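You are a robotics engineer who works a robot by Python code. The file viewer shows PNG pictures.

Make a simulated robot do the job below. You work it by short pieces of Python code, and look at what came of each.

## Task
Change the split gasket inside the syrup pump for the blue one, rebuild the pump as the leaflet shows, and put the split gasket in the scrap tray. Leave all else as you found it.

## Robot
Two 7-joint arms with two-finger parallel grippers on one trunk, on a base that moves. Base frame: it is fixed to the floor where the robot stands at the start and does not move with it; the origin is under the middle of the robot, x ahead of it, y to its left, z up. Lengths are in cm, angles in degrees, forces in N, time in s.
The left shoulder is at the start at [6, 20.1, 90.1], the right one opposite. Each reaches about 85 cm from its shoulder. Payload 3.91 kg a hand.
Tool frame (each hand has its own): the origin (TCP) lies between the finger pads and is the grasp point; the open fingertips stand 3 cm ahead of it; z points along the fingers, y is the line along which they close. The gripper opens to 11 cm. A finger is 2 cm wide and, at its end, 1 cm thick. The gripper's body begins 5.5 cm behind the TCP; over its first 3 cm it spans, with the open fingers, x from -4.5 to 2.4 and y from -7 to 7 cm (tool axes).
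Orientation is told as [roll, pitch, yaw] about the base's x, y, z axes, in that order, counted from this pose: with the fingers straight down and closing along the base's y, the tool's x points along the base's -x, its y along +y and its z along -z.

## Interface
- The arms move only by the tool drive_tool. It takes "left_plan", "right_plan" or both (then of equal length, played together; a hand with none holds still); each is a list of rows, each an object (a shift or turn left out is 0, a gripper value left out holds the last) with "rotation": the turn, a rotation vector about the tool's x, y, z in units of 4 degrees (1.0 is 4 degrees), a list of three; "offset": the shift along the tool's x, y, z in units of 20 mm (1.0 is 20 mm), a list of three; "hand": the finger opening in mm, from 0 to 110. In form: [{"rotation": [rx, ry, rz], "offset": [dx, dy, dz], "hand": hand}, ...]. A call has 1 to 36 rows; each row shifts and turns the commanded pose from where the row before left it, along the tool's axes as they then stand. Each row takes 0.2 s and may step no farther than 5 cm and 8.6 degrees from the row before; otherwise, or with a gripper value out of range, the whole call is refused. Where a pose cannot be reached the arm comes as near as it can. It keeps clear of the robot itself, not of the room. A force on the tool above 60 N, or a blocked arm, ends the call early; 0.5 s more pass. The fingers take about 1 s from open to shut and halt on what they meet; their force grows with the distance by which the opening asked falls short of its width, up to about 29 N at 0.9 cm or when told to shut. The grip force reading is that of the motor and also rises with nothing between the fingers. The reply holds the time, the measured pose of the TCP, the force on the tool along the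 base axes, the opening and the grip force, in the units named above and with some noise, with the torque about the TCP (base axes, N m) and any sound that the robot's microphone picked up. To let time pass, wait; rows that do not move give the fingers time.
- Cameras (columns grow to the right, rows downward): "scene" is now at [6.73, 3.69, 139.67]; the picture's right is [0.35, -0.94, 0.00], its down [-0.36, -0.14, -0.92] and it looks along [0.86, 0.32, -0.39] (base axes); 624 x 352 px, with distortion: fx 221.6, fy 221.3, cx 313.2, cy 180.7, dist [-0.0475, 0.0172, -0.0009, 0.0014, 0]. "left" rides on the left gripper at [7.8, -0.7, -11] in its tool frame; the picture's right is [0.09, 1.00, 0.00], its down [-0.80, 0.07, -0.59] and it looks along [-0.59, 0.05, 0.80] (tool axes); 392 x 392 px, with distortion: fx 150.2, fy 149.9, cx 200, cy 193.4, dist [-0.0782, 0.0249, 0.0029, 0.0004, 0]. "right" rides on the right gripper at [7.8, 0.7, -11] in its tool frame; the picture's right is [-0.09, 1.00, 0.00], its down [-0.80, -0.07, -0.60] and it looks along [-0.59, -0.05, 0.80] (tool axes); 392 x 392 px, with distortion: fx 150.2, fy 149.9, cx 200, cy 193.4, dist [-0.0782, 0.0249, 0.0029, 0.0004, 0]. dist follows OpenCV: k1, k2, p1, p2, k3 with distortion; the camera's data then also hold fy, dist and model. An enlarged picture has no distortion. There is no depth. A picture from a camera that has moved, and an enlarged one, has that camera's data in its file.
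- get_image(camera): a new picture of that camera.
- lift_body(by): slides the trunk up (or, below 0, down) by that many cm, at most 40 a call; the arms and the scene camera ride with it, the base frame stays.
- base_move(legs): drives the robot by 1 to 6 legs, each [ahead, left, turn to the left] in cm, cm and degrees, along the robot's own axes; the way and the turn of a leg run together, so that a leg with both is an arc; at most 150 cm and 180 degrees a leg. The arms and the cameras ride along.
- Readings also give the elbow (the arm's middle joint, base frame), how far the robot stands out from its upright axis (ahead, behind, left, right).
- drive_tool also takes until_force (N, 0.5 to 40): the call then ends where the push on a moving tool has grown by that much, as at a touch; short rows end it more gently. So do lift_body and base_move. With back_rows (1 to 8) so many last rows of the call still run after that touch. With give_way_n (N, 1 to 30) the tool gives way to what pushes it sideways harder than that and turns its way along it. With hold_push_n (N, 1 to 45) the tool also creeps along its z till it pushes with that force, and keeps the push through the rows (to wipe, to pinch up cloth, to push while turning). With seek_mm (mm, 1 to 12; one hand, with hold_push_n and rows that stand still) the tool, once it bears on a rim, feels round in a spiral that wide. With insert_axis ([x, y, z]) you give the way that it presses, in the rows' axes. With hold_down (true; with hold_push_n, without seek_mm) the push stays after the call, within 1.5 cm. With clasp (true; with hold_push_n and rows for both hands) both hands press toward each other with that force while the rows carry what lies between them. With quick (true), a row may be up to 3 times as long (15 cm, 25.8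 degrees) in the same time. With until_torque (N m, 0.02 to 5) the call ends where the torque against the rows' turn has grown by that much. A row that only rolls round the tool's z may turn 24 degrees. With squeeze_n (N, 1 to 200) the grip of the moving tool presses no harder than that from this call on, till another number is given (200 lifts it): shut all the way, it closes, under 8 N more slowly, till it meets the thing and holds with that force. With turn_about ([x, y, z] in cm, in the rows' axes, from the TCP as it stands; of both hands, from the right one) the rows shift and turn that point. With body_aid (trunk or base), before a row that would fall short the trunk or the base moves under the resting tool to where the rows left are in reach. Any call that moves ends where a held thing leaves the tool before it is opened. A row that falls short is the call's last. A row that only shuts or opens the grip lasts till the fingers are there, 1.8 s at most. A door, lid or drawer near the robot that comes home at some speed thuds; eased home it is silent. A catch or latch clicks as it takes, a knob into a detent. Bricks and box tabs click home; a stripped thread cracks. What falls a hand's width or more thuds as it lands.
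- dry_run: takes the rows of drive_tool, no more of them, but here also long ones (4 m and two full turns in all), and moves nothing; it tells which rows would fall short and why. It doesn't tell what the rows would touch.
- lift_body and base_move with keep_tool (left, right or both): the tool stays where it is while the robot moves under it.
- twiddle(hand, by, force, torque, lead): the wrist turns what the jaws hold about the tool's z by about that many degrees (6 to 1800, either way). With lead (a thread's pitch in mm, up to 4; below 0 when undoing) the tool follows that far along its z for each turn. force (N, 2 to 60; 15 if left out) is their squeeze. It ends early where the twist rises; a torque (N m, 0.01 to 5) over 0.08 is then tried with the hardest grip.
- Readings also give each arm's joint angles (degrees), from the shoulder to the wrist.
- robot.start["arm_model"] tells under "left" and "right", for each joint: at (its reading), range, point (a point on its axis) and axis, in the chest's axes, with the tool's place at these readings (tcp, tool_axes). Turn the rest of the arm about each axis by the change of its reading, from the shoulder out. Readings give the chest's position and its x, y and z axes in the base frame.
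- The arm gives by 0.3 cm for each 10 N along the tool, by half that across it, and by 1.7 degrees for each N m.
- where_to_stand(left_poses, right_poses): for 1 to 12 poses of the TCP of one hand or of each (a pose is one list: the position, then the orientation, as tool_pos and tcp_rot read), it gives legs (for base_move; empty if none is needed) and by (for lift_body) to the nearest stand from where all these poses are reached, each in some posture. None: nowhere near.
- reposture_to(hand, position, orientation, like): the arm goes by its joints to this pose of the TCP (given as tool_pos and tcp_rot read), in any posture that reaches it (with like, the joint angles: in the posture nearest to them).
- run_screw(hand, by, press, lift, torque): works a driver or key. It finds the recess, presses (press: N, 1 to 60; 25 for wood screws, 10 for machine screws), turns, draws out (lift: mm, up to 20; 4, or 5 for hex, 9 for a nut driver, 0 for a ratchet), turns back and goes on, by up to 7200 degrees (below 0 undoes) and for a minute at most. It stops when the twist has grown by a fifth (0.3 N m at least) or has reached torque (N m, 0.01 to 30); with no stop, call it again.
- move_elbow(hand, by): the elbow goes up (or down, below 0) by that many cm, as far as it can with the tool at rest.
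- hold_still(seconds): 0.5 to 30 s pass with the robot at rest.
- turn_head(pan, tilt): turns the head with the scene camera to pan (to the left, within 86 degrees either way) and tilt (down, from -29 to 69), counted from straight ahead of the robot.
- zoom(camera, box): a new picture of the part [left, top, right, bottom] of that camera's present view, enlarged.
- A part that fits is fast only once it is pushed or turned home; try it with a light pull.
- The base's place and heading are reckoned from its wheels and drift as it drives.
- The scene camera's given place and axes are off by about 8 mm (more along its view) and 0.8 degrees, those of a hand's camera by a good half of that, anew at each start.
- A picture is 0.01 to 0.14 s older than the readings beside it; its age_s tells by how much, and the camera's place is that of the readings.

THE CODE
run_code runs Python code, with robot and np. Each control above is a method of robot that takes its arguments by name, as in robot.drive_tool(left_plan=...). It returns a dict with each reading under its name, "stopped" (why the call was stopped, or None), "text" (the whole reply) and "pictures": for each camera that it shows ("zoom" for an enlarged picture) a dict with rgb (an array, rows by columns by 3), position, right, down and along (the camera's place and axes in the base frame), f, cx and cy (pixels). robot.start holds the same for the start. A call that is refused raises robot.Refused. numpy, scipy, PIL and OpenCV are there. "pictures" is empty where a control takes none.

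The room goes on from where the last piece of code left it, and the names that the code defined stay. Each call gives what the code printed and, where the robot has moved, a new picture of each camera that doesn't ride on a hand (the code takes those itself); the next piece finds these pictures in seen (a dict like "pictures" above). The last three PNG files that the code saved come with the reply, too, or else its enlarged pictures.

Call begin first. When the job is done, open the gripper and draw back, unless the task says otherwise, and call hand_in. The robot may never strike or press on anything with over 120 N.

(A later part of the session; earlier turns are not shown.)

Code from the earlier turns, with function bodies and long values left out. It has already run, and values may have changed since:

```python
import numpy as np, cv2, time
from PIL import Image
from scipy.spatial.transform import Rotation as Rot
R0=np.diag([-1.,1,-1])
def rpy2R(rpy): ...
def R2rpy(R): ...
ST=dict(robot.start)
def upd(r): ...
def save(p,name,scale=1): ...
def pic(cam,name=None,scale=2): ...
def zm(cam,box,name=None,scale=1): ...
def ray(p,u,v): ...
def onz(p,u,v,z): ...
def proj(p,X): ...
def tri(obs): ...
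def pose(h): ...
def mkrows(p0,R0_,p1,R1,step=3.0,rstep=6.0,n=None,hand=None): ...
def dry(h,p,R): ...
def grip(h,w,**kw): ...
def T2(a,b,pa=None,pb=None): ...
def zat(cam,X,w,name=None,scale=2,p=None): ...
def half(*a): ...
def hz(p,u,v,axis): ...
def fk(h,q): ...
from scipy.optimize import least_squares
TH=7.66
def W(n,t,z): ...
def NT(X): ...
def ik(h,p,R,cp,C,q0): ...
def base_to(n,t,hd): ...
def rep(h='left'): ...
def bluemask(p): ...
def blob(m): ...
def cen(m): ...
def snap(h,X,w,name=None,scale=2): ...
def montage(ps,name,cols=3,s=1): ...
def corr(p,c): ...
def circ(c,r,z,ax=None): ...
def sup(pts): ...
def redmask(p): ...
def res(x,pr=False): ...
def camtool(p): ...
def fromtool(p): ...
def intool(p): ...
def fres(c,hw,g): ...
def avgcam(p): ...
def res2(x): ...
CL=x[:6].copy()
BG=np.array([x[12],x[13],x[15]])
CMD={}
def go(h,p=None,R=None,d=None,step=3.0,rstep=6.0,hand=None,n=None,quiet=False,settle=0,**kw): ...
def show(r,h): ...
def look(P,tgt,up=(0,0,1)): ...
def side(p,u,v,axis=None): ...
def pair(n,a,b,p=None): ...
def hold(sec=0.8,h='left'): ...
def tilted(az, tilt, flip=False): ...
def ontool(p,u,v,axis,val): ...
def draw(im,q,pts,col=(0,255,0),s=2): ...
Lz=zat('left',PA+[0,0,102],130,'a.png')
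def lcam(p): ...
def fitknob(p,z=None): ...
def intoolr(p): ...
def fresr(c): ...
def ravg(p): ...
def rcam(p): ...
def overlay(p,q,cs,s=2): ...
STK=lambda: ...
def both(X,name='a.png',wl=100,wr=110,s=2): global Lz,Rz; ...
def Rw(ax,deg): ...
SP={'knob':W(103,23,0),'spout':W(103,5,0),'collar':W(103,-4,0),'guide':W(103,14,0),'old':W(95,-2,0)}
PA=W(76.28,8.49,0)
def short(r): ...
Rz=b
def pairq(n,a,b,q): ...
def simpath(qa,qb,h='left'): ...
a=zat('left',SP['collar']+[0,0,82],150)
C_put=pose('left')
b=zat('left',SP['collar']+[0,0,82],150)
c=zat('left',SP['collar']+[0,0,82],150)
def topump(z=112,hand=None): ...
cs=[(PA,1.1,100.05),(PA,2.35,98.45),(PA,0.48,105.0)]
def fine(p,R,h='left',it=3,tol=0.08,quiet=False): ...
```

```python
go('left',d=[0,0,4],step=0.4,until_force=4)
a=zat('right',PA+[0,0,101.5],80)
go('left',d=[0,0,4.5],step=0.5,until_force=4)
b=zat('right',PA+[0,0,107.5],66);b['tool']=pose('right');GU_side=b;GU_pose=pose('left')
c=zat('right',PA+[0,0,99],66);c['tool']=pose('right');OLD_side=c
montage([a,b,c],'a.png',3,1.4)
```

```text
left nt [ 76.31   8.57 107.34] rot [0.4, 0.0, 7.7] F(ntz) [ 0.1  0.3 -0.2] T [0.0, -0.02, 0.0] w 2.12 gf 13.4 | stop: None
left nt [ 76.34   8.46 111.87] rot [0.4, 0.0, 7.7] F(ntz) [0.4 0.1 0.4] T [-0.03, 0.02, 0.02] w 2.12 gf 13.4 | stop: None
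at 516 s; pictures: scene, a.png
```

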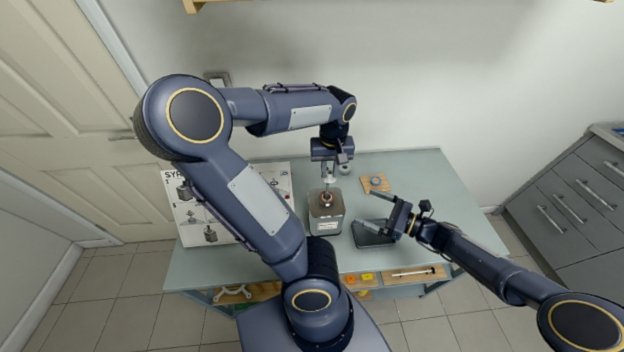

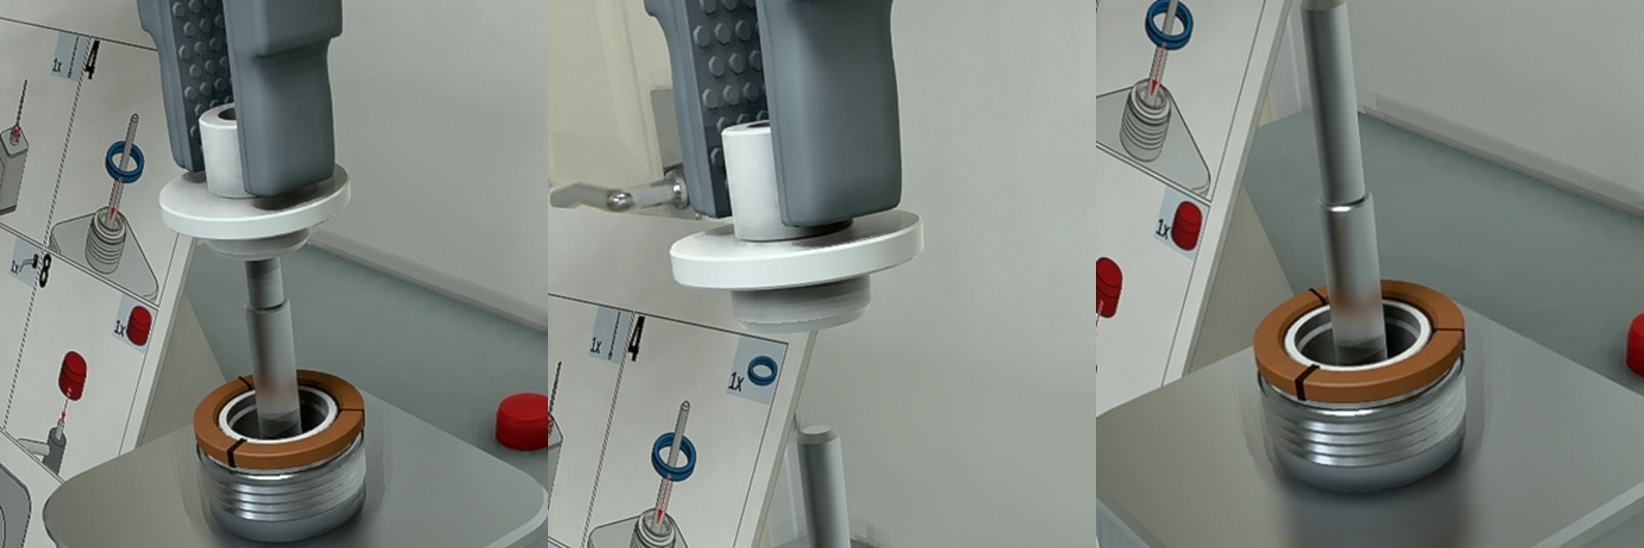

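```python
def outto(dest,z=106):
    go('left',np.r_[CMD['left'][0][:2],114],[0,0,TH],quiet=True)
    for P in [(77,0,115),(83,-3,114),(92,0,112)]:
        go('left',W(*P),[0,0,TH],quiet=True,step=2)
    rep()
    assert ST['left_joint angles'][1]>10
    go('left',dest+[0,0,z],[0,0,TH],quiet=True,step=2.5);rep()
outto(SP['guide'])
go('left',SP['guide']+[0,0,85.8],[0,0,TH],step=2,settle=2);rep()
fine(SP['guide']+[0,0,85.4],[0.3,0,TH])
go('left',d=[0,0,-1.4],step=0.1,until_force=2.5);hold()
U_put=pose('left')
X=SP['guide']+[0,0,82]
a=zat('left',X,110);b=zat('right',X,50);montage([a,b],'a.png',2,1.5)
```

```text
[ 9.2130e+01 -3.0000e-02  1.1198e+02] [-0.2, -0.1, 7.7] [6.7, 23.9, -53.2, 76.7, 8.0, 71.4, 14.1] elb [ 63.05   7.29 142.35] chest [ 26.24  14.81 114.13]
[103.    13.95 106.09] [-0.2, -0.1, 7.7] [42.4, 36.8, -45.5, 56.9, 21.9, 74.9, -8.9] elb [ 72.83   9.57 134.78] chest [ 26.31  14.8  114.03]
left nt [102.99  13.96  85.78] rot [-0.2, -0.2, 7.7] F(ntz) [-0.  -0.2  0.2] T [0.0, -0.01, 0.0] w 2.12 gf 13.4 | stop: None
[102.99  13.96  85.78] [-0.2, -0.2, 7.7] [49.9, 55.3, -38.7, 60.3, 30.3, 53.8, -13.3] elb [ 77.92   8.61 125.  ] chest [ 26.28  14.88 113.95]
left nt [103.04  13.96  85.48] rot [-0.1, 0.0, 7.7] F(ntz) [-0.4  0.   0. ] T [0.0, 0.02, -0.03] w 2.12 gf 13.8 | stop: None
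left nt [103.08  13.93  84.8 ] rot [0.0, 0.0, 7.7] F(ntz) [-0.5  0.6  0.2] T [0.03, 0.01, 0.0] w 2.12 gf 13.4 | stop: stopped in row 11 (left hand): the force on the tool changed by as much as was asked; the commanded pose now lies on the row's line, as far along as the tool got
left nt [103.08  13.93  84.8 ] rot [0.0, 0.0, 7.7] F(ntz) [ 0.6 -0.4  0.9] T [0.01, -0.01, 0.02] w 2.12 gf 13.2 | stop: None
at 532 s; pictures: scene, a.png
```

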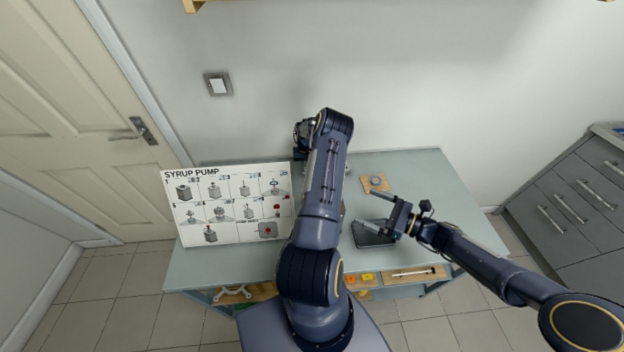

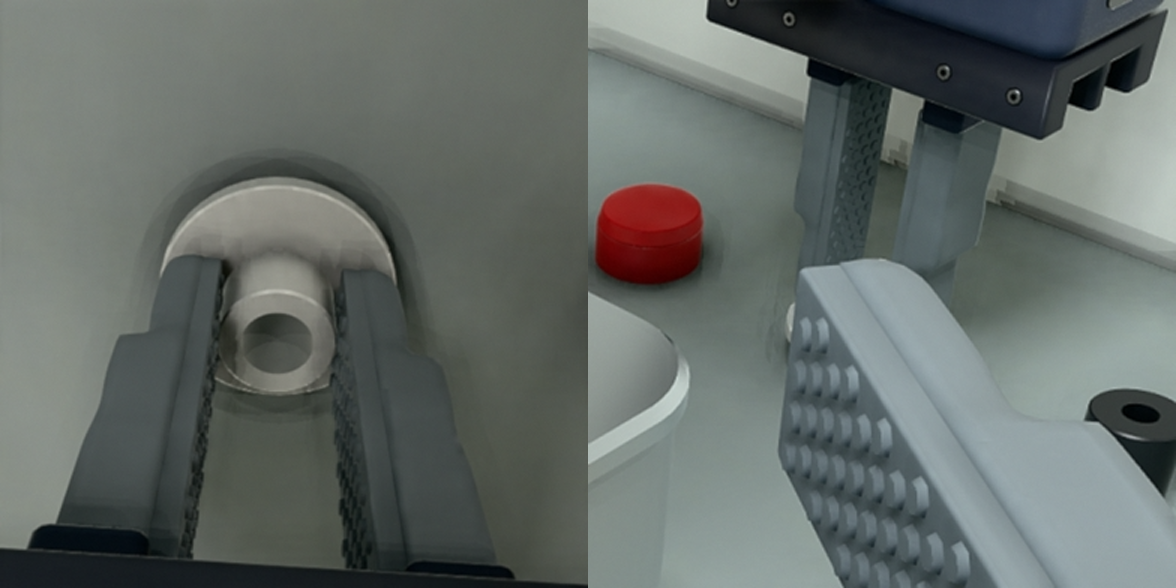

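```python
grip('left',38);hold(0.6)
a=zat('left',X,110);a['tool']=pose('left');U_ref=a
go('left',d=[0,0,6],step=1.2)
b=zat('left',X,110);montage([a,b],'a.png',2,1.5)
topump(109,62)
both(PA+[0,0,98.5],'b.png',66,50)
cs=[(PA,2.42,98.1),(PA,2.42,97.5),(PA,1.55,98.0),(PA,0.48,105.0)]
Image.fromarray(np.hstack([overlay(Lz,lcam(Lz),cs),overlay(Rz,rcam(Rz),cs)])).save('b.png')
```

```text
left nt [103.04  13.95  84.77] rot [0.0, 0.1, 7.7] F(ntz) [ 0.2 -0.5  0.4] T [-0.01, 0.01, 0.04] w 3.82 gf 0.1 | stop: None
left nt [103.04  13.95  84.77] rot [0.0, 0.1, 7.7] F(ntz) [-0.2 -0.1  0.2] T [0.05, -0.02, 0.0] w 3.82 gf 0.0 | stop: None
left nt [103.09  13.88  90.73] rot [0.0, 0.0, 7.7] F(ntz) [-0.2 -0.8  0.2] T [-0.02, 0.03, -0.02] w 3.82 gf 0.0 | stop: None
left nt [ 76.38   8.56 109.01] rot [-0.1, 0.1, 7.6] F(ntz) [-0.2  0.1 -0.2] T [0.01, 0.03, 0.02] w 6.21 gf 0.1 | stop: None
[ 76.38   8.56 109.01] [-0.1, 0.1, 7.6] [-4.6, -11.8, -44.1, 117.1, -27.2, 60.7, 41.6] elb [ 55.76  26.51 144.91] chest [ 26.16  14.94 114.03]
at 540 s; pictures: scene, a.png, b.png
```

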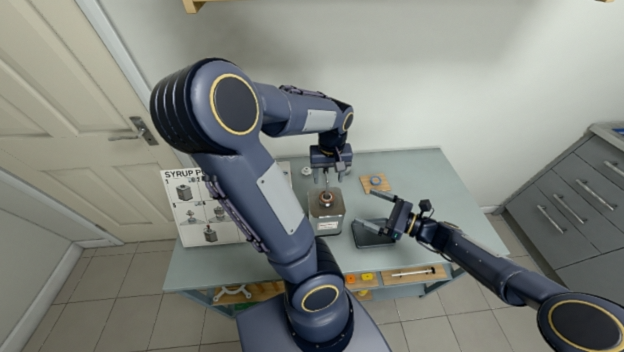

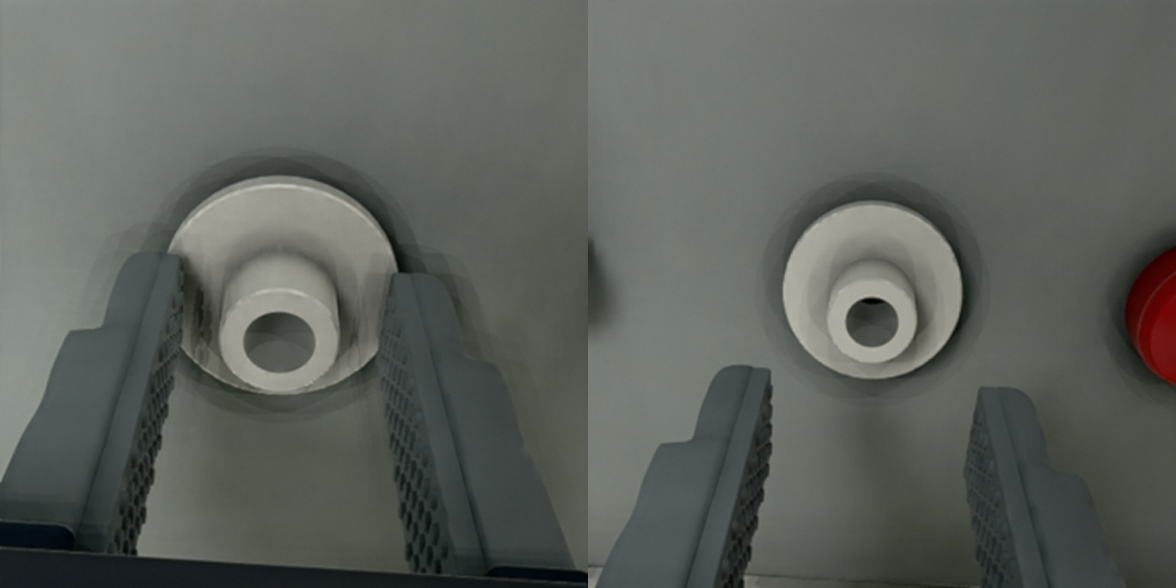

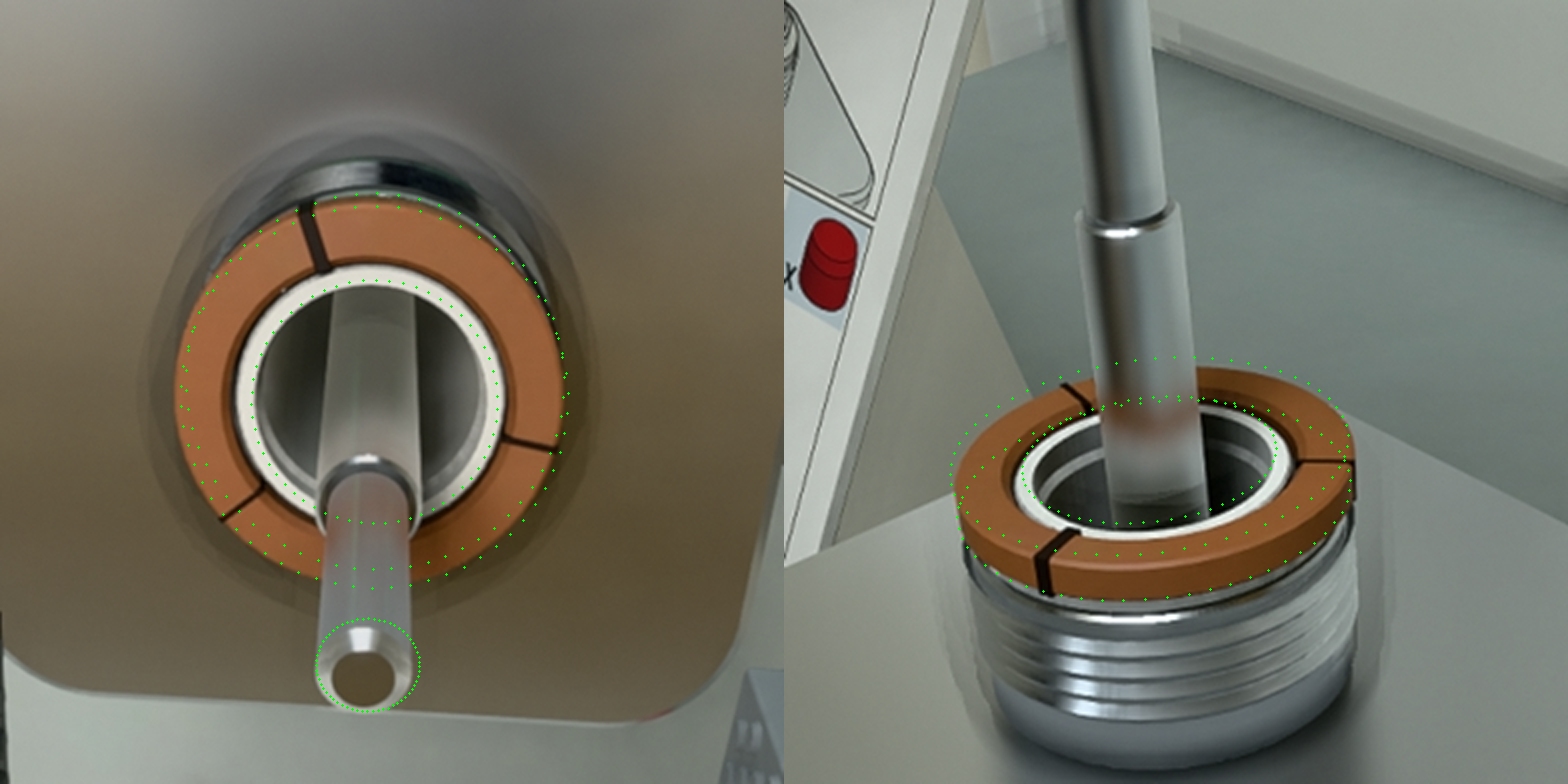

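```python
Lz_old=Lz
PA=W(76.27,8.46,0)
go('left',PA+[0,0,100.7],[0,0,TH],step=0.8,until_force=4)
fine(PA+[0,0,100.47],[0,0,TH])
both(PA+[0,0,98.5],'a.png',100,60)
```

```text
left nt [ 76.32   8.6  100.63] rot [-0.1, 0.1, 7.6] F(ntz) [-0.5  0.9  0.3] T [0.02, 0.01, -0.01] w 6.21 gf 0.0 | stop: None
left nt [ 76.36   8.53 100.45] rot [-0.1, 0.1, 7.6] F(ntz) [0.5 0.7 0.9] T [0.0, 0.0, -0.01] w 6.21 gf 0.1 | stop: None
at 545 s; pictures: scene, a.png
```

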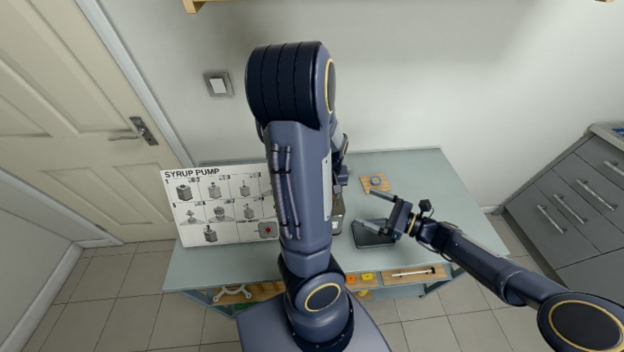

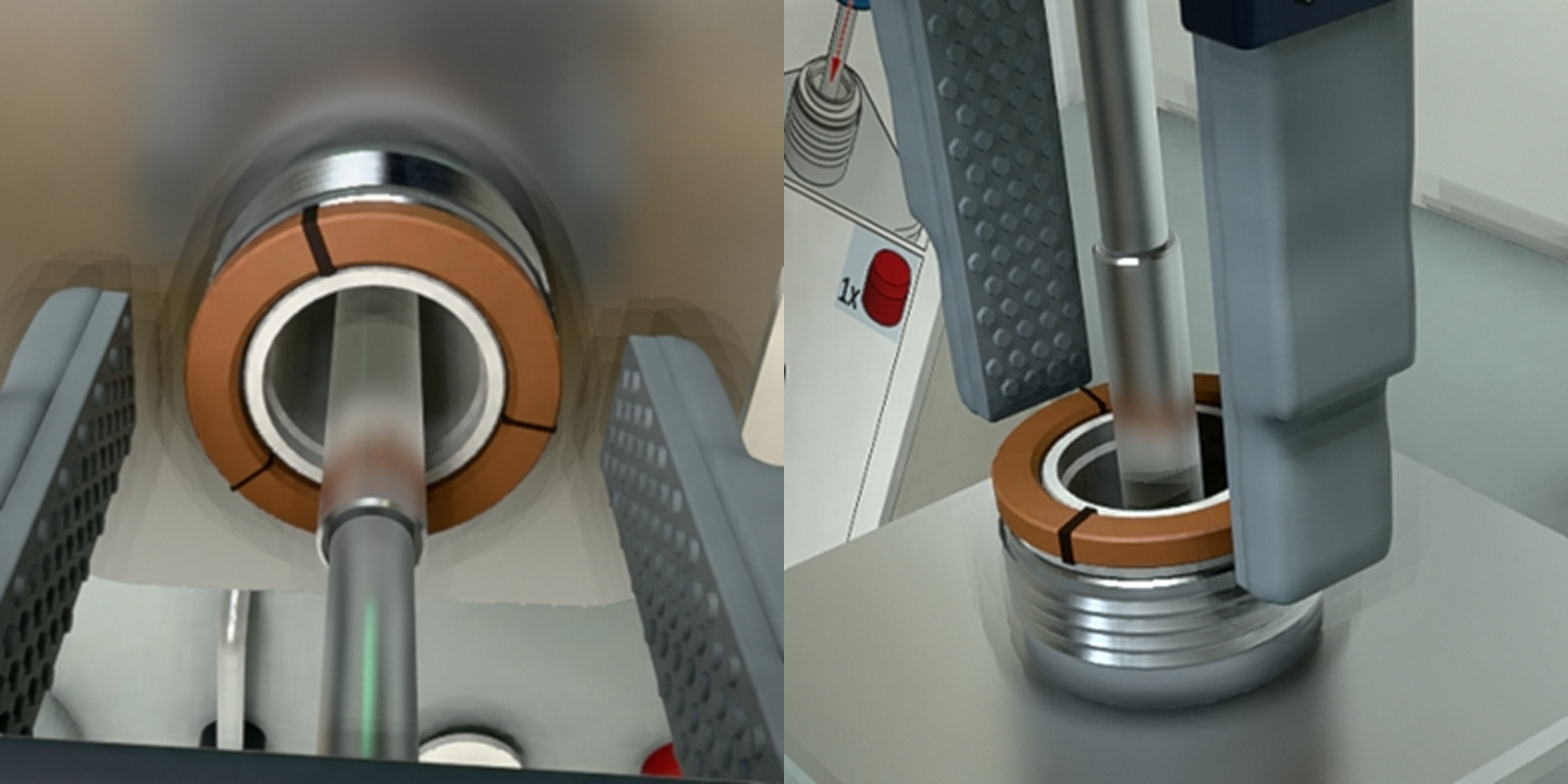

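```python
grip('left',0,squeeze_n=10);hold()
G_old=pose('left')
both(PA+[0,0,98.5],'a.png',100,60);OLD_ref=Lz
go('left',d=[0,0,1.2],step=0.12,until_force=4);hold()
both(PA+[0,0,98.5],'b.png',100,60)
```

```text
left nt [ 76.2    8.48 100.5 ] rot [0.5, 0.1, 7.7] F(ntz) [-0.9 -0.1 -0.5] T [0.0, 0.02, -0.01] w 4.81 gf 8.2 | stop: None
left nt [ 76.2    8.48 100.5 ] rot [0.5, 0.1, 7.7] F(ntz) [-0.7  0.3  0.8] T [-0.02, 0.01, 0.01] w 4.81 gf 7.9 | stop: None
left nt [ 76.2    8.37 101.8 ] rot [0.5, 0.1, 7.7] F(ntz) [-0.1  0.3  0.8] T [0.02, 0.01, -0.02] w 4.81 gf 8.1 | stop: None
left nt [ 76.2    8.38 101.79] rot [0.5, 0.1, 7.7] F(ntz) [ 0.9  0.5 -0.3] T [-0.04, -0.02, -0.01] w 4.81 gf 7.4 | stop: None
at 551 s; pictures: scene, a.png, b.png
```

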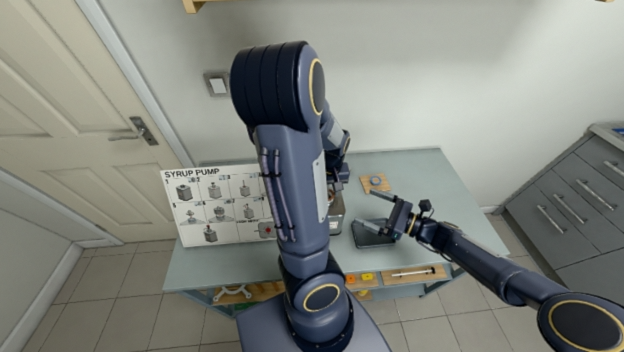

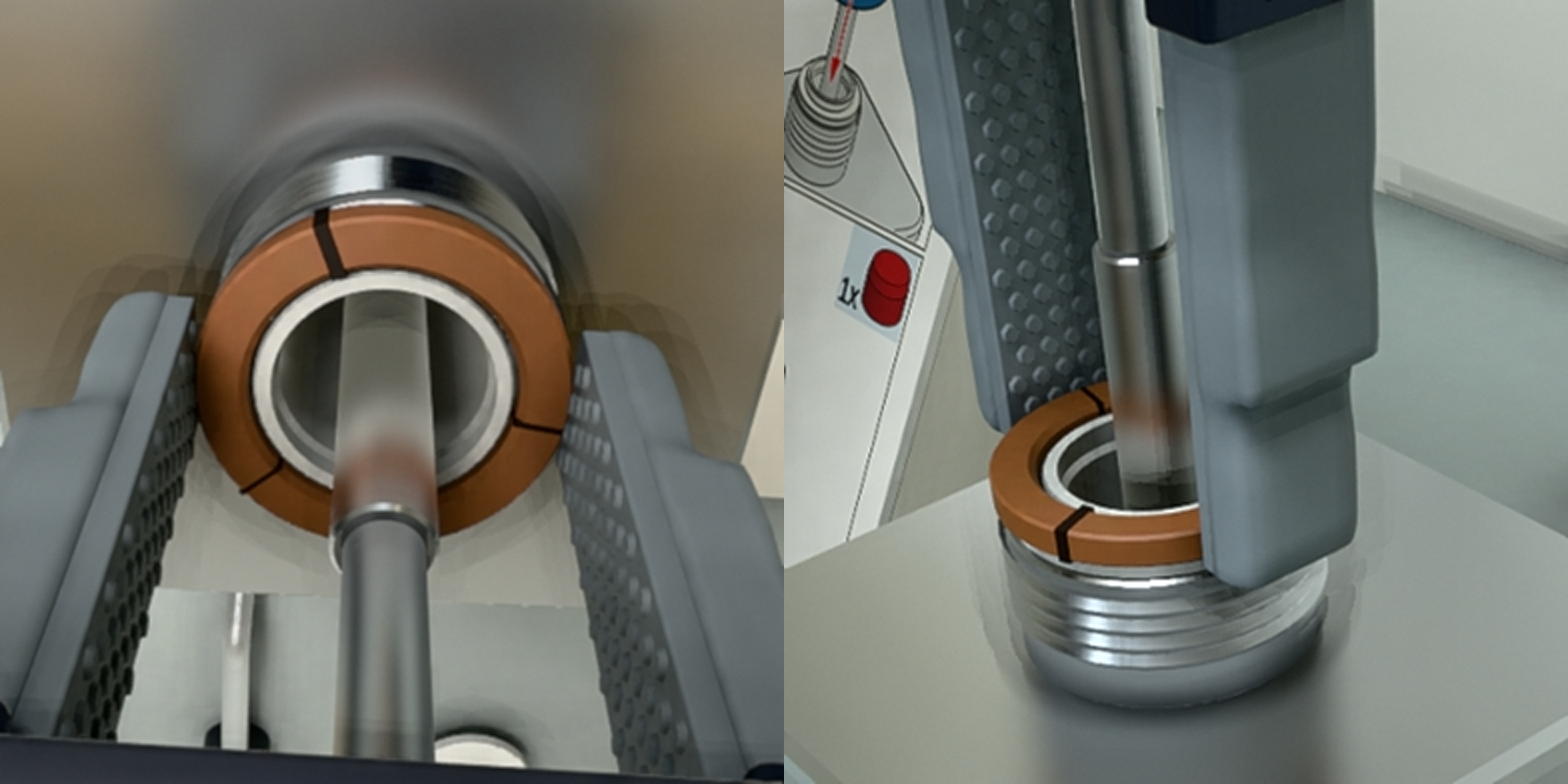

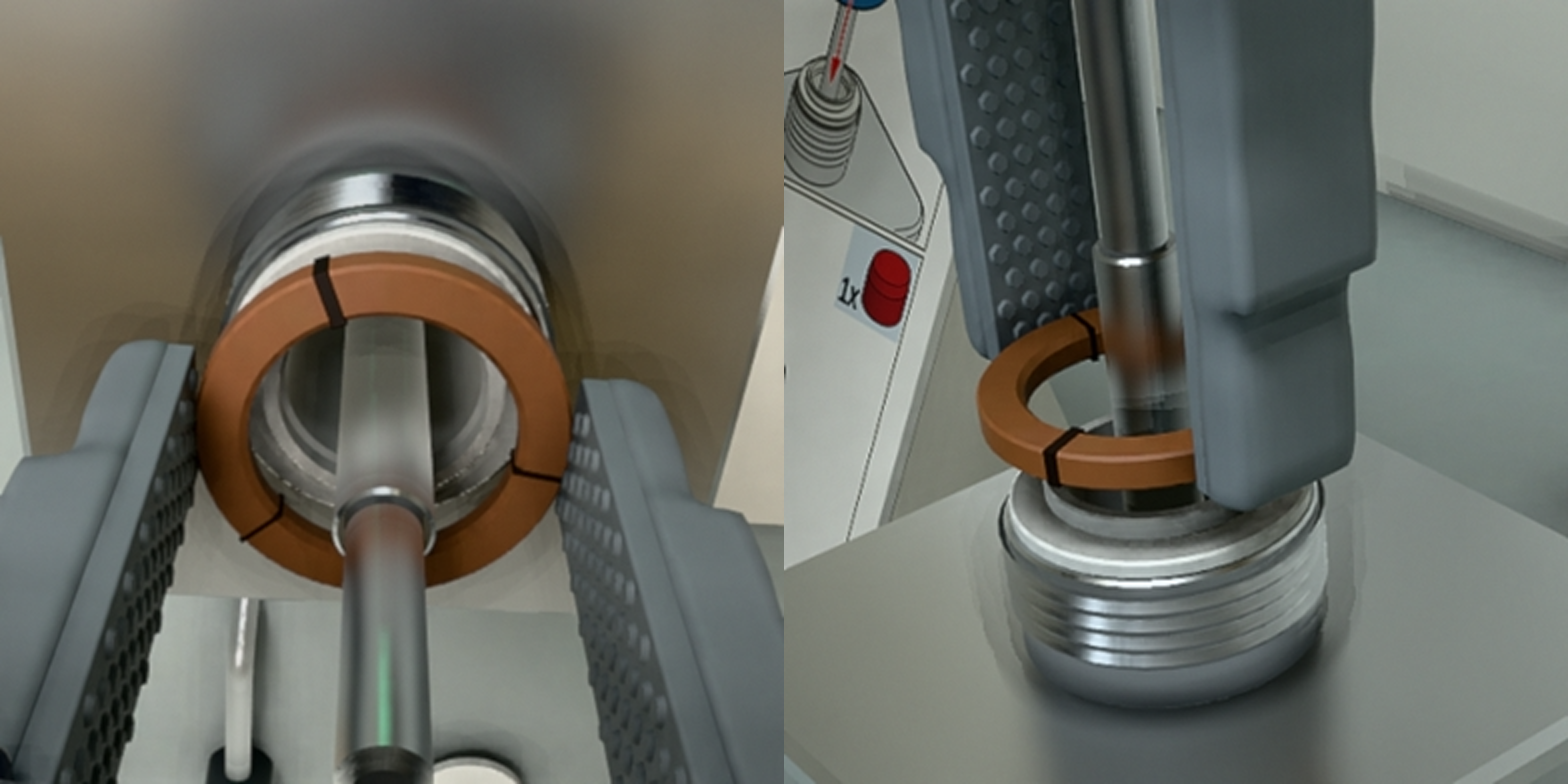

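```python
go('left',PA+[0,0,111],step=0.7,until_force=4)
SP['old']=W(95,-3,0)
outto(SP['old'],104)
go('left',SP['old']+[0,0,84.3],[0,0,TH],step=2,settle=2);rep()
go('left',d=[0,0,-1.8],step=0.1,until_force=2.5)
O_put=pose('left')
X=SP['old']+[0,0,80.5]
a=zat('left',X,110)
go('left',d=[0,0,0.08],n=1,quiet=True)
grip('left',62);go('left',d=[0,0,7],step=1.2)
b=zat('left',X,110)
c=zat('right',PA+[0,0,98],50);c['tool']=pose('right');BARE=c
montage([a,b,c],'a.png',3,1.4)
```

```text
left nt [ 76.22   8.52 111.15] rot [0.6, -0.2, 7.7] F(ntz) [ 0.2 -0.1  0.9] T [-0.03, 0.0, 0.03] w 4.81 gf 8.9 | stop: None
[ 91.91  -0.13 112.1 ] [0.1, 0.0, 7.7] [11.5, 21.5, -44.2, 76.8, 2.5, 71.3, 18.1] elb [ 63.34   9.24 142.62] chest [ 26.21  14.89 114.03]
[ 94.85  -2.93 103.84] [0.1, -0.1, 7.7] [19.4, 33.8, -40.1, 72.7, 9.5, 63.9, 15.8] elb [ 67.73   4.57 138.52] chest [ 26.21  14.89 114.03]
left nt [95.13 -2.87 84.38] rot [0.1, -0.1, 7.7] F(ntz) [ 0.4 -0.2  0.7] T [0.05, 0.03, -0.01] w 4.77 gf 8.4 | stop: None
[95.13 -2.87 84.38] [0.1, -0.1, 7.7] [31.5, 53.7, -31.6, 73.3, 17.3, 42.7, 10.9] elb [ 73.93   1.03 128.  ] chest [ 26.19  14.85 114.07]
left nt [95.07 -2.96 82.94] rot [0.2, -0.1, 7.7] F(ntz) [0.8 0.2 1.4] T [0.05, 0.01, 0.0] w 4.77 gf 8.2 | stop: stopped in row 15 (left hand): the force on the tool changed by as much as was asked; the commanded pose now lies on the row's line, as far along as the tool got
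left nt [94.99 -2.95 83.15] rot [0.1, -0.1, 7.7] F(ntz) [0.4 0.8 0.1] T [-0.01, 0.02, -0.01] w 6.18 gf 0.1 | stop: None
left nt [95.05 -2.89 90.03] rot [0.2, -0.1, 7.7] F(ntz) [-0.2  0.1  0.2] T [-0.03, 0.02, 0.0] w 6.18 gf 0.0 | stop: None
at 572 s; pictures: scene, a.png
```

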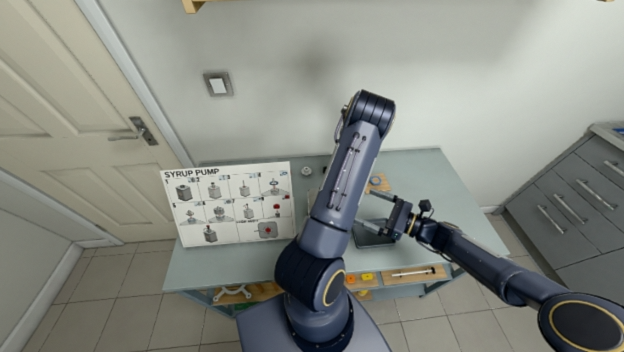

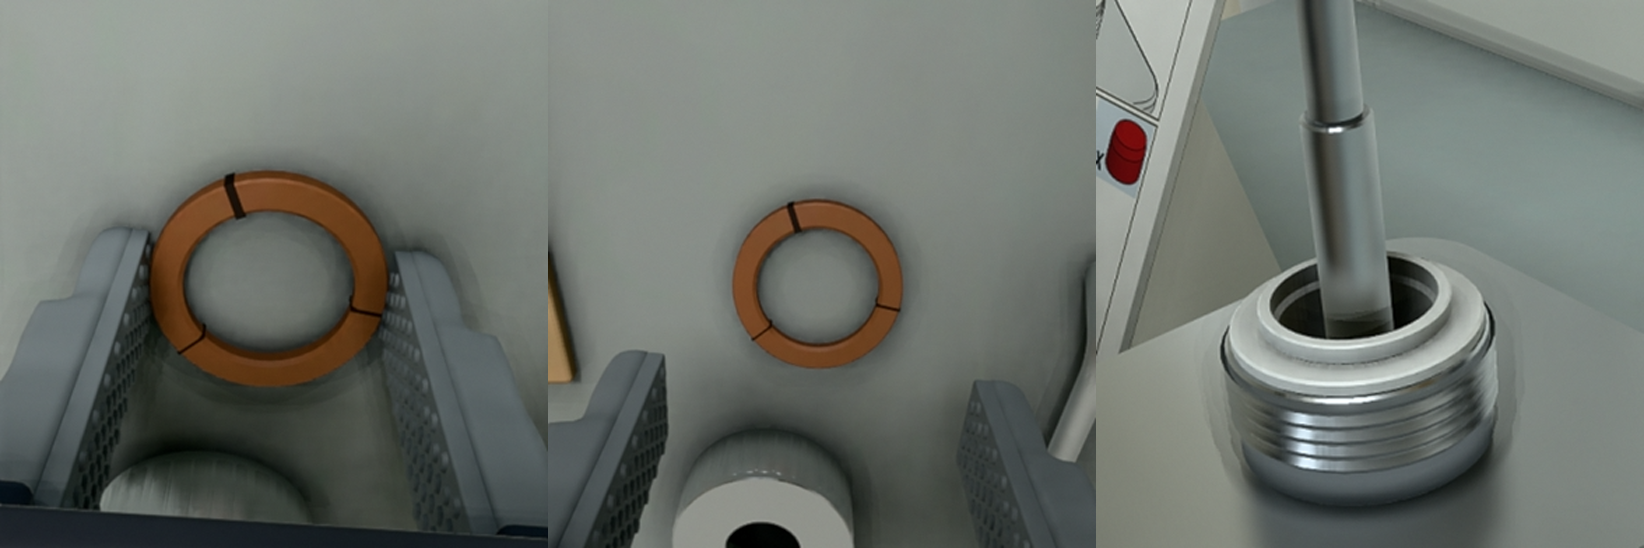

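```python
def fitring(p,mask,c0,z=None,r=2.46,h=0.37,q=None):
    s_=sup(blob(mask))+0.5;q=q or lcam(p)
    def f(v):
        zz=v[2] if z is None else z
        return sup(proj(q,np.vstack([circ(v,r,zz),circ(v,r,zz+h)])))-s_
    v=least_squares(f,np.array(c0,float)).x
    if z is not None: v[2]=z
    return v,round(float(np.abs(f(v)).max()),1)
go('left',d=[0,0,3],quiet=True)
go('left',BG*[1,1,0]+[0,0,92],[0,0,TH],settle=2);rep()
p=zat('left',BG,80);p['tool']=pose('left')
v,e=fitring(p,bluemask(p),BG);print(NT(v),e);v,e=fitring(p,bluemask(p),BG,82.27);print(NT(v),e)
go('left',v*[1,1,0]+[0,0,85.5],[0,0,TH],step=0.8,until_force=4)
fine(v*[1,1,0]+[0,0,85.2],[0,0,TH])
p=zat('left',BG,100,'a.png');p['tool']=pose('left')
v,e=fitring(p,bluemask(p),BG);t,R=pose('left');print(NT(v),e,np.round(R.T@(v-t),2))
```

```text
left nt [ 93.93 -16.68  92.15] rot [-0.1, 0.1, 7.8] F(ntz) [ 0.8 -0.8 -0.6] T [-0.02, -0.01, 0.01] w 6.18 gf 0.0 | stop: None
[ 93.93 -16.68  92.15] [-0.1, 0.1, 7.8] [18.7, 56.0, -34.1, 57.5, 13.8, 59.3, 28.0] elb [ 70.07  -3.75 128.71] chest [ 26.18  14.82 114.07]
[ 94.17 -16.62  82.26] 0.7
[ 94.16 -16.62  82.27] 0.7
left nt [ 94.12 -16.71  85.63] rot [-0.2, 0.1, 7.8] F(ntz) [ 0.4 -0.2 -0.3] T [-0.01, -0.07, -0.03] w 6.18 gf 0.0 | stop: None
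left nt [ 94.32 -16.62  85.35] rot [0.3, -0.4, 7.8] F(ntz) [-0.5  0.4  0.9] T [0.04, 0.0, 0.02] w 6.18 gf 0.1 | stop: None
[ 94.26 -16.6   82.33] 0.5 [0.08 0.   3.02]
at 579 s; pictures: scene, a.png
```

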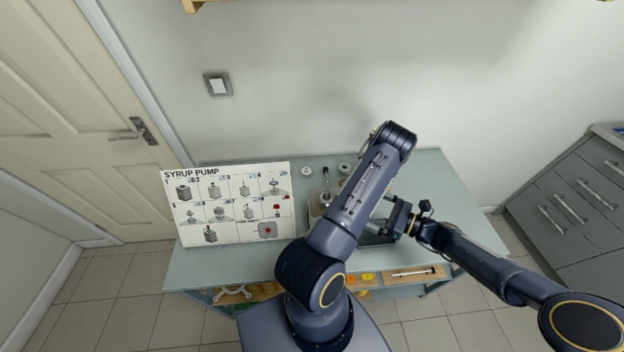

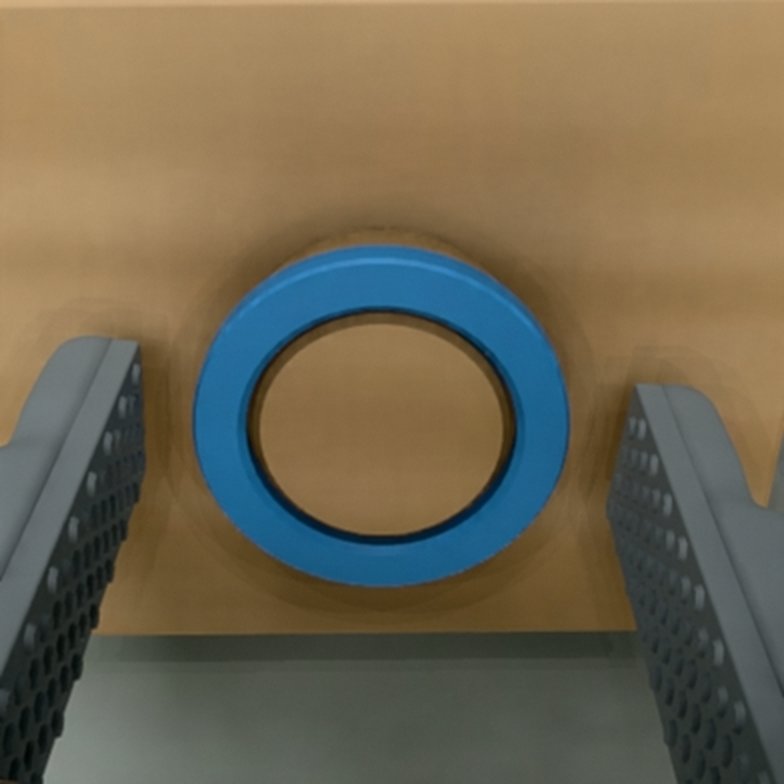

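```python
def brownmask(p):
    a=p['rgb'].astype(float);m=((a[...,0]-a[...,2])/(a.sum(2)+30)>0.2)&((a[...,0]-a[...,1])/(a.sum(2)+30)>0.13)
    return cv2.morphologyEx(m.astype(np.uint8),cv2.MORPH_CLOSE,np.ones((15,15),np.uint8))>0
def toolcam(p):
    # camera in an upright frame tied to the tool (x ahead, y left, z up, origin TCP)
    q=corr(intool(p),CL)
    for k in('position','right','down','along'): q[k]=R0@q[k]
    return q
def inhand(p,mask,**k): return fitring(p,mask,[0,0,-3],q=toolcam(p),**k)
go('left',d=[0,0,-0.1],n=1,settle=1)
grip('left',0,squeeze_n=10);hold()
go('left',d=[0,0,1.5],step=0.15,until_force=4)
go('left',d=[0,0,5],step=1)
p=zat('left',pose('left')[0]+[0,0,-3],100);p['tool']=pose('left');BL_ref=p
print('blue',inhand(p,bluemask(p)))
im1=overlay(p,toolcam(p),[(inhand(p,bluemask(p))[0],2.46,inhand(p,bluemask(p))[0][2]+k) for k in(0,0.37)])
im2=overlay(OLD_ref,toolcam(OLD_ref),[(inhand(p,bluemask(p))[0],2.46,inhand(p,bluemask(p))[0][2]+k) for k in(0,0.37)])
Image.fromarray(np.hstack([im1,im2])).save('a.png')
```

```text
left nt [ 94.32 -16.6   85.33] rot [0.3, -0.4, 7.8] F(ntz) [ 0.6 -0.2 -0.4] T [0.02, -0.02, 0.02] w 6.18 gf 0.1 | stop: None
left nt [ 94.36 -16.54  85.12] rot [0.0, 0.1, 7.7] F(ntz) [-0.3 -1.1  0.3] T [0.01, 0.0, 0.04] w 4.8 gf 8.4 | stop: None
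left nt [ 94.35 -16.54  85.11] rot [0.0, 0.0, 7.7] F(ntz) [-0.   0.4 -0.3] T [0.02, 0.0, 0.02] w 4.8 gf 8.2 | stop: None
left nt [ 94.26 -16.59  86.68] rot [-0.1, 0.0, 7.7] F(ntz) [ 0.5 -0.1  0.4] T [-0.05, 0.0, 0.01] w 4.8 gf 8.4 | stop: None
left nt [ 94.26 -16.49  91.66] rot [0.0, 0.0, 7.7] F(ntz) [0.8 0.3 0. ] T [-0.02, 0.01, -0.01] w 4.8 gf 7.8 | stop: None
blue (array([-0.29288367, -0.01237136, -2.51453357]), 5.3)
at 586 s; pictures: scene, a.png
```

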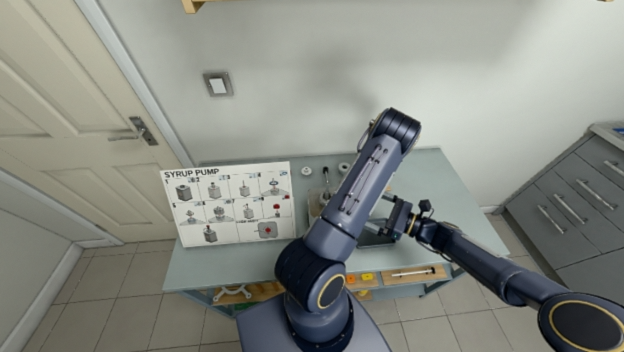

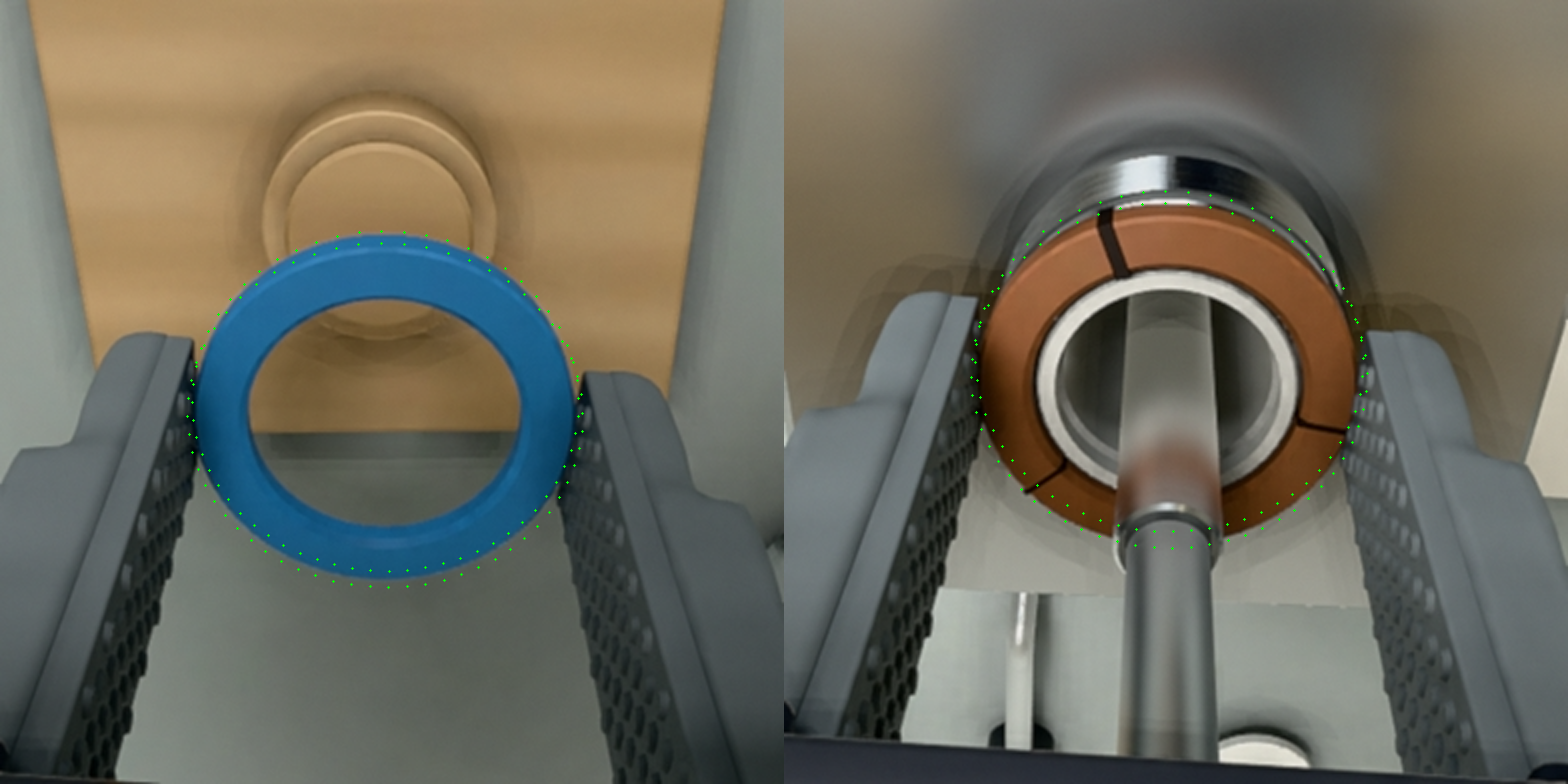

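```python
def bluemask(p):
    a=p['rgb'].astype(float);return ((a[...,2]-a[...,0])/(a.sum(2)+30)>0.2)
def fit_tilt(p,mask,q):
    s_=sup(blob(mask))+0.5
    def f(v):
        P=np.vstack([circ([0,0],2.45,0),circ([0,0],2.45,0.37)])@Rw([0,1,0],v[3]).T+v[:3]
        return sup(proj(q,P))-s_
    v=least_squares(f,[0,0,-3,0.]).x;return np.round(v,2),round(float(np.abs(f(v)).max()),1)
print(inhand(BL_ref,bluemask(BL_ref)),fit_tilt(BL_ref,bluemask(BL_ref),toolcam(BL_ref)))
topump(110)
fine(PA+[0,0,109.5],[0,0,TH])
both(PA+[0,0,104],'a.png',110,80)
```

```text
(array([-0.11678118, -0.02820719, -2.88052533]), 4.5) (array([-0.22, -0.04, -2.69,  2.87]), 3.6)
left nt [ 76.43   8.62 109.97] rot [-0.1, 0.0, 7.5] F(ntz) [ 0.1 -0.1  0.3] T [0.01, 0.02, 0.02] w 4.8 gf 7.9 | stop: None
[ 76.43   8.62 109.97] [-0.1, 0.0, 7.5] [-5.0, -13.4, -43.1, 116.4, -27.9, 63.0, 42.3] elb [ 55.19  27.49 144.88] chest [ 26.1   14.91 113.93]
left nt [ 76.29   8.45 109.55] rot [0.0, 0.0, 7.5] F(ntz) [-0.4  0.8 -0.9] T [-0.01, -0.03, 0.03] w 4.8 gf 8.1 | stop: None
at 593 s; pictures: scene, a.png
```

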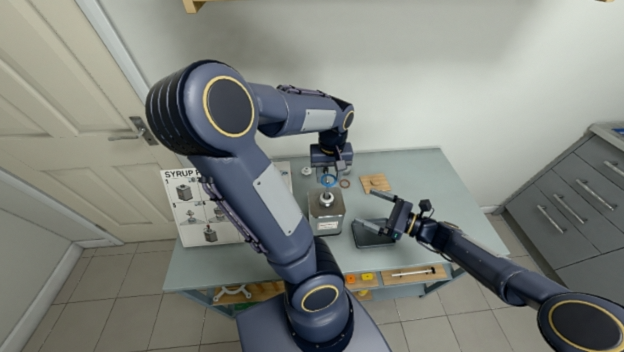

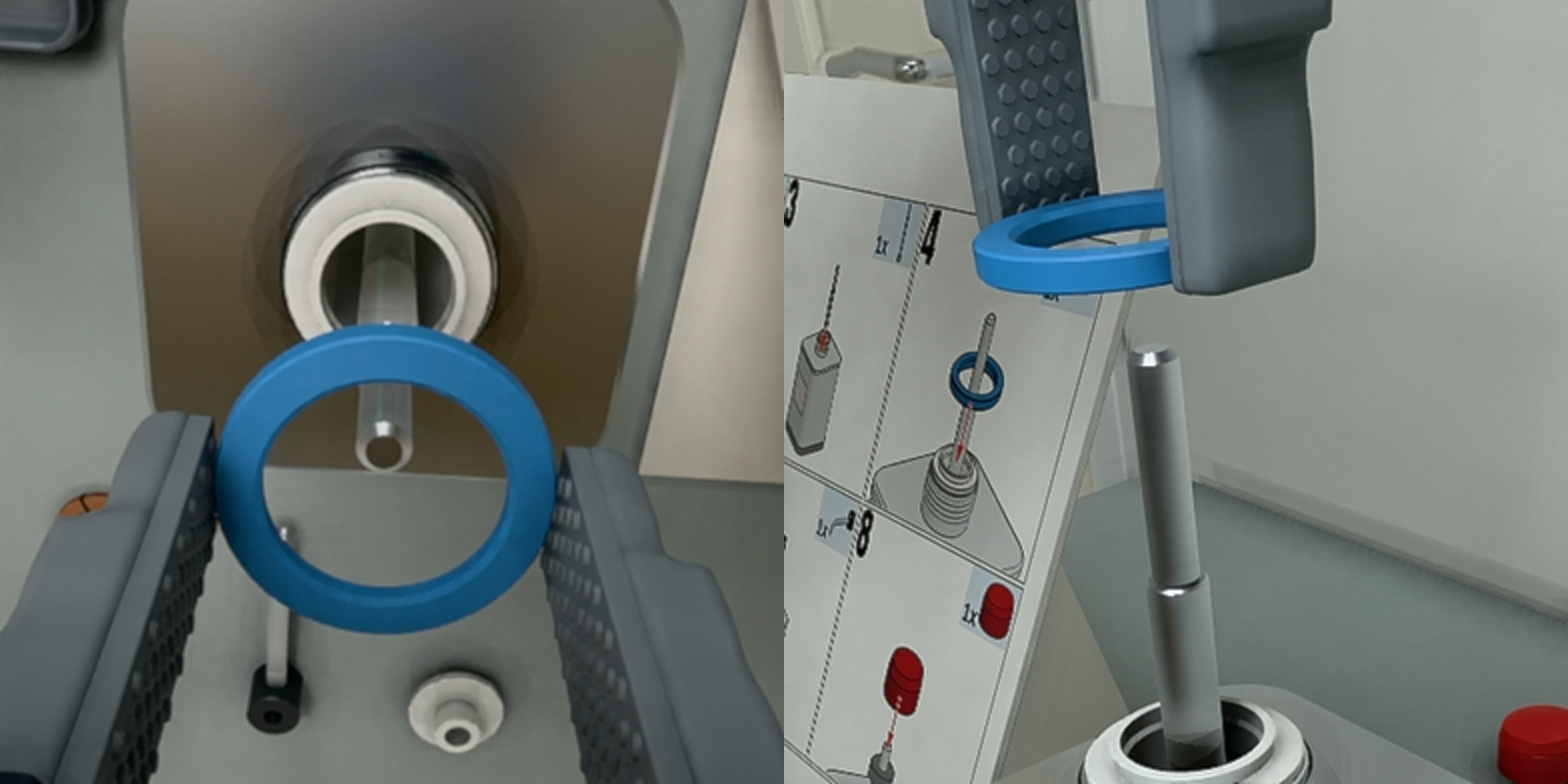

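```python
go('left',PA+W(0.12,0,101.3),[0,0,TH],step=0.6,until_force=3)
fine(PA+W(0.12,0,101.1),[0,0,TH])
both(PA+[0,0,98.5],'a.png',100,60)
# reference: where the old gasket sat, in the right camera (which has not moved)
OS=OLD_side
def ring_R(p,mask,c0,z=None,skip=None):
    q=rcam(p);pts=np.argwhere(cv2.morphologyEx(mask.astype(np.uint8),cv2.MORPH_OPEN,np.ones((3,3),np.uint8))>0)[:,::-1].astype(float);s_=sup(pts)+0.5
    return q,s_
v,e=fitring(Lz,bluemask(Lz),PA+[0,0,98.3]);print('left cam',NT(v),e)
t,R=pose('left');zb=t[2]-2.87
cs=[(PA,2.45,zb),(PA,2.45,zb+0.37),(PA,2.3,97.5)]
Image.fromarray(np.hstack([overlay(Lz,lcam(Lz),cs),overlay(Rz,rcam(Rz),cs)])).save('a.png')
cs=[(PA,2.45,97.56),(PA,2.45,97.93)]
Image.fromarray(np.hstack([overlay(OLD_ref,lcam(OLD_ref),cs),overlay(OS,rcam(OS),cs)])).save('b.png')
```

```text
left nt [ 76.25   8.44 101.3 ] rot [0.0, 0.0, 7.5] F(ntz) [ 0.8 -0.9 -0.2] T [0.0, -0.01, 0.0] w 4.8 gf 8.3 | stop: None
left nt [ 76.34   8.39 101.13] rot [-0.1, 0.2, 8.0] F(ntz) [-0.   0.6  0.5] T [0.04, -0.03, -0.02] w 4.8 gf 8.4 | stop: None
left cam [76.21  8.4  98.25] 5.0
at 599 s; pictures: scene, a.png, b.png
```

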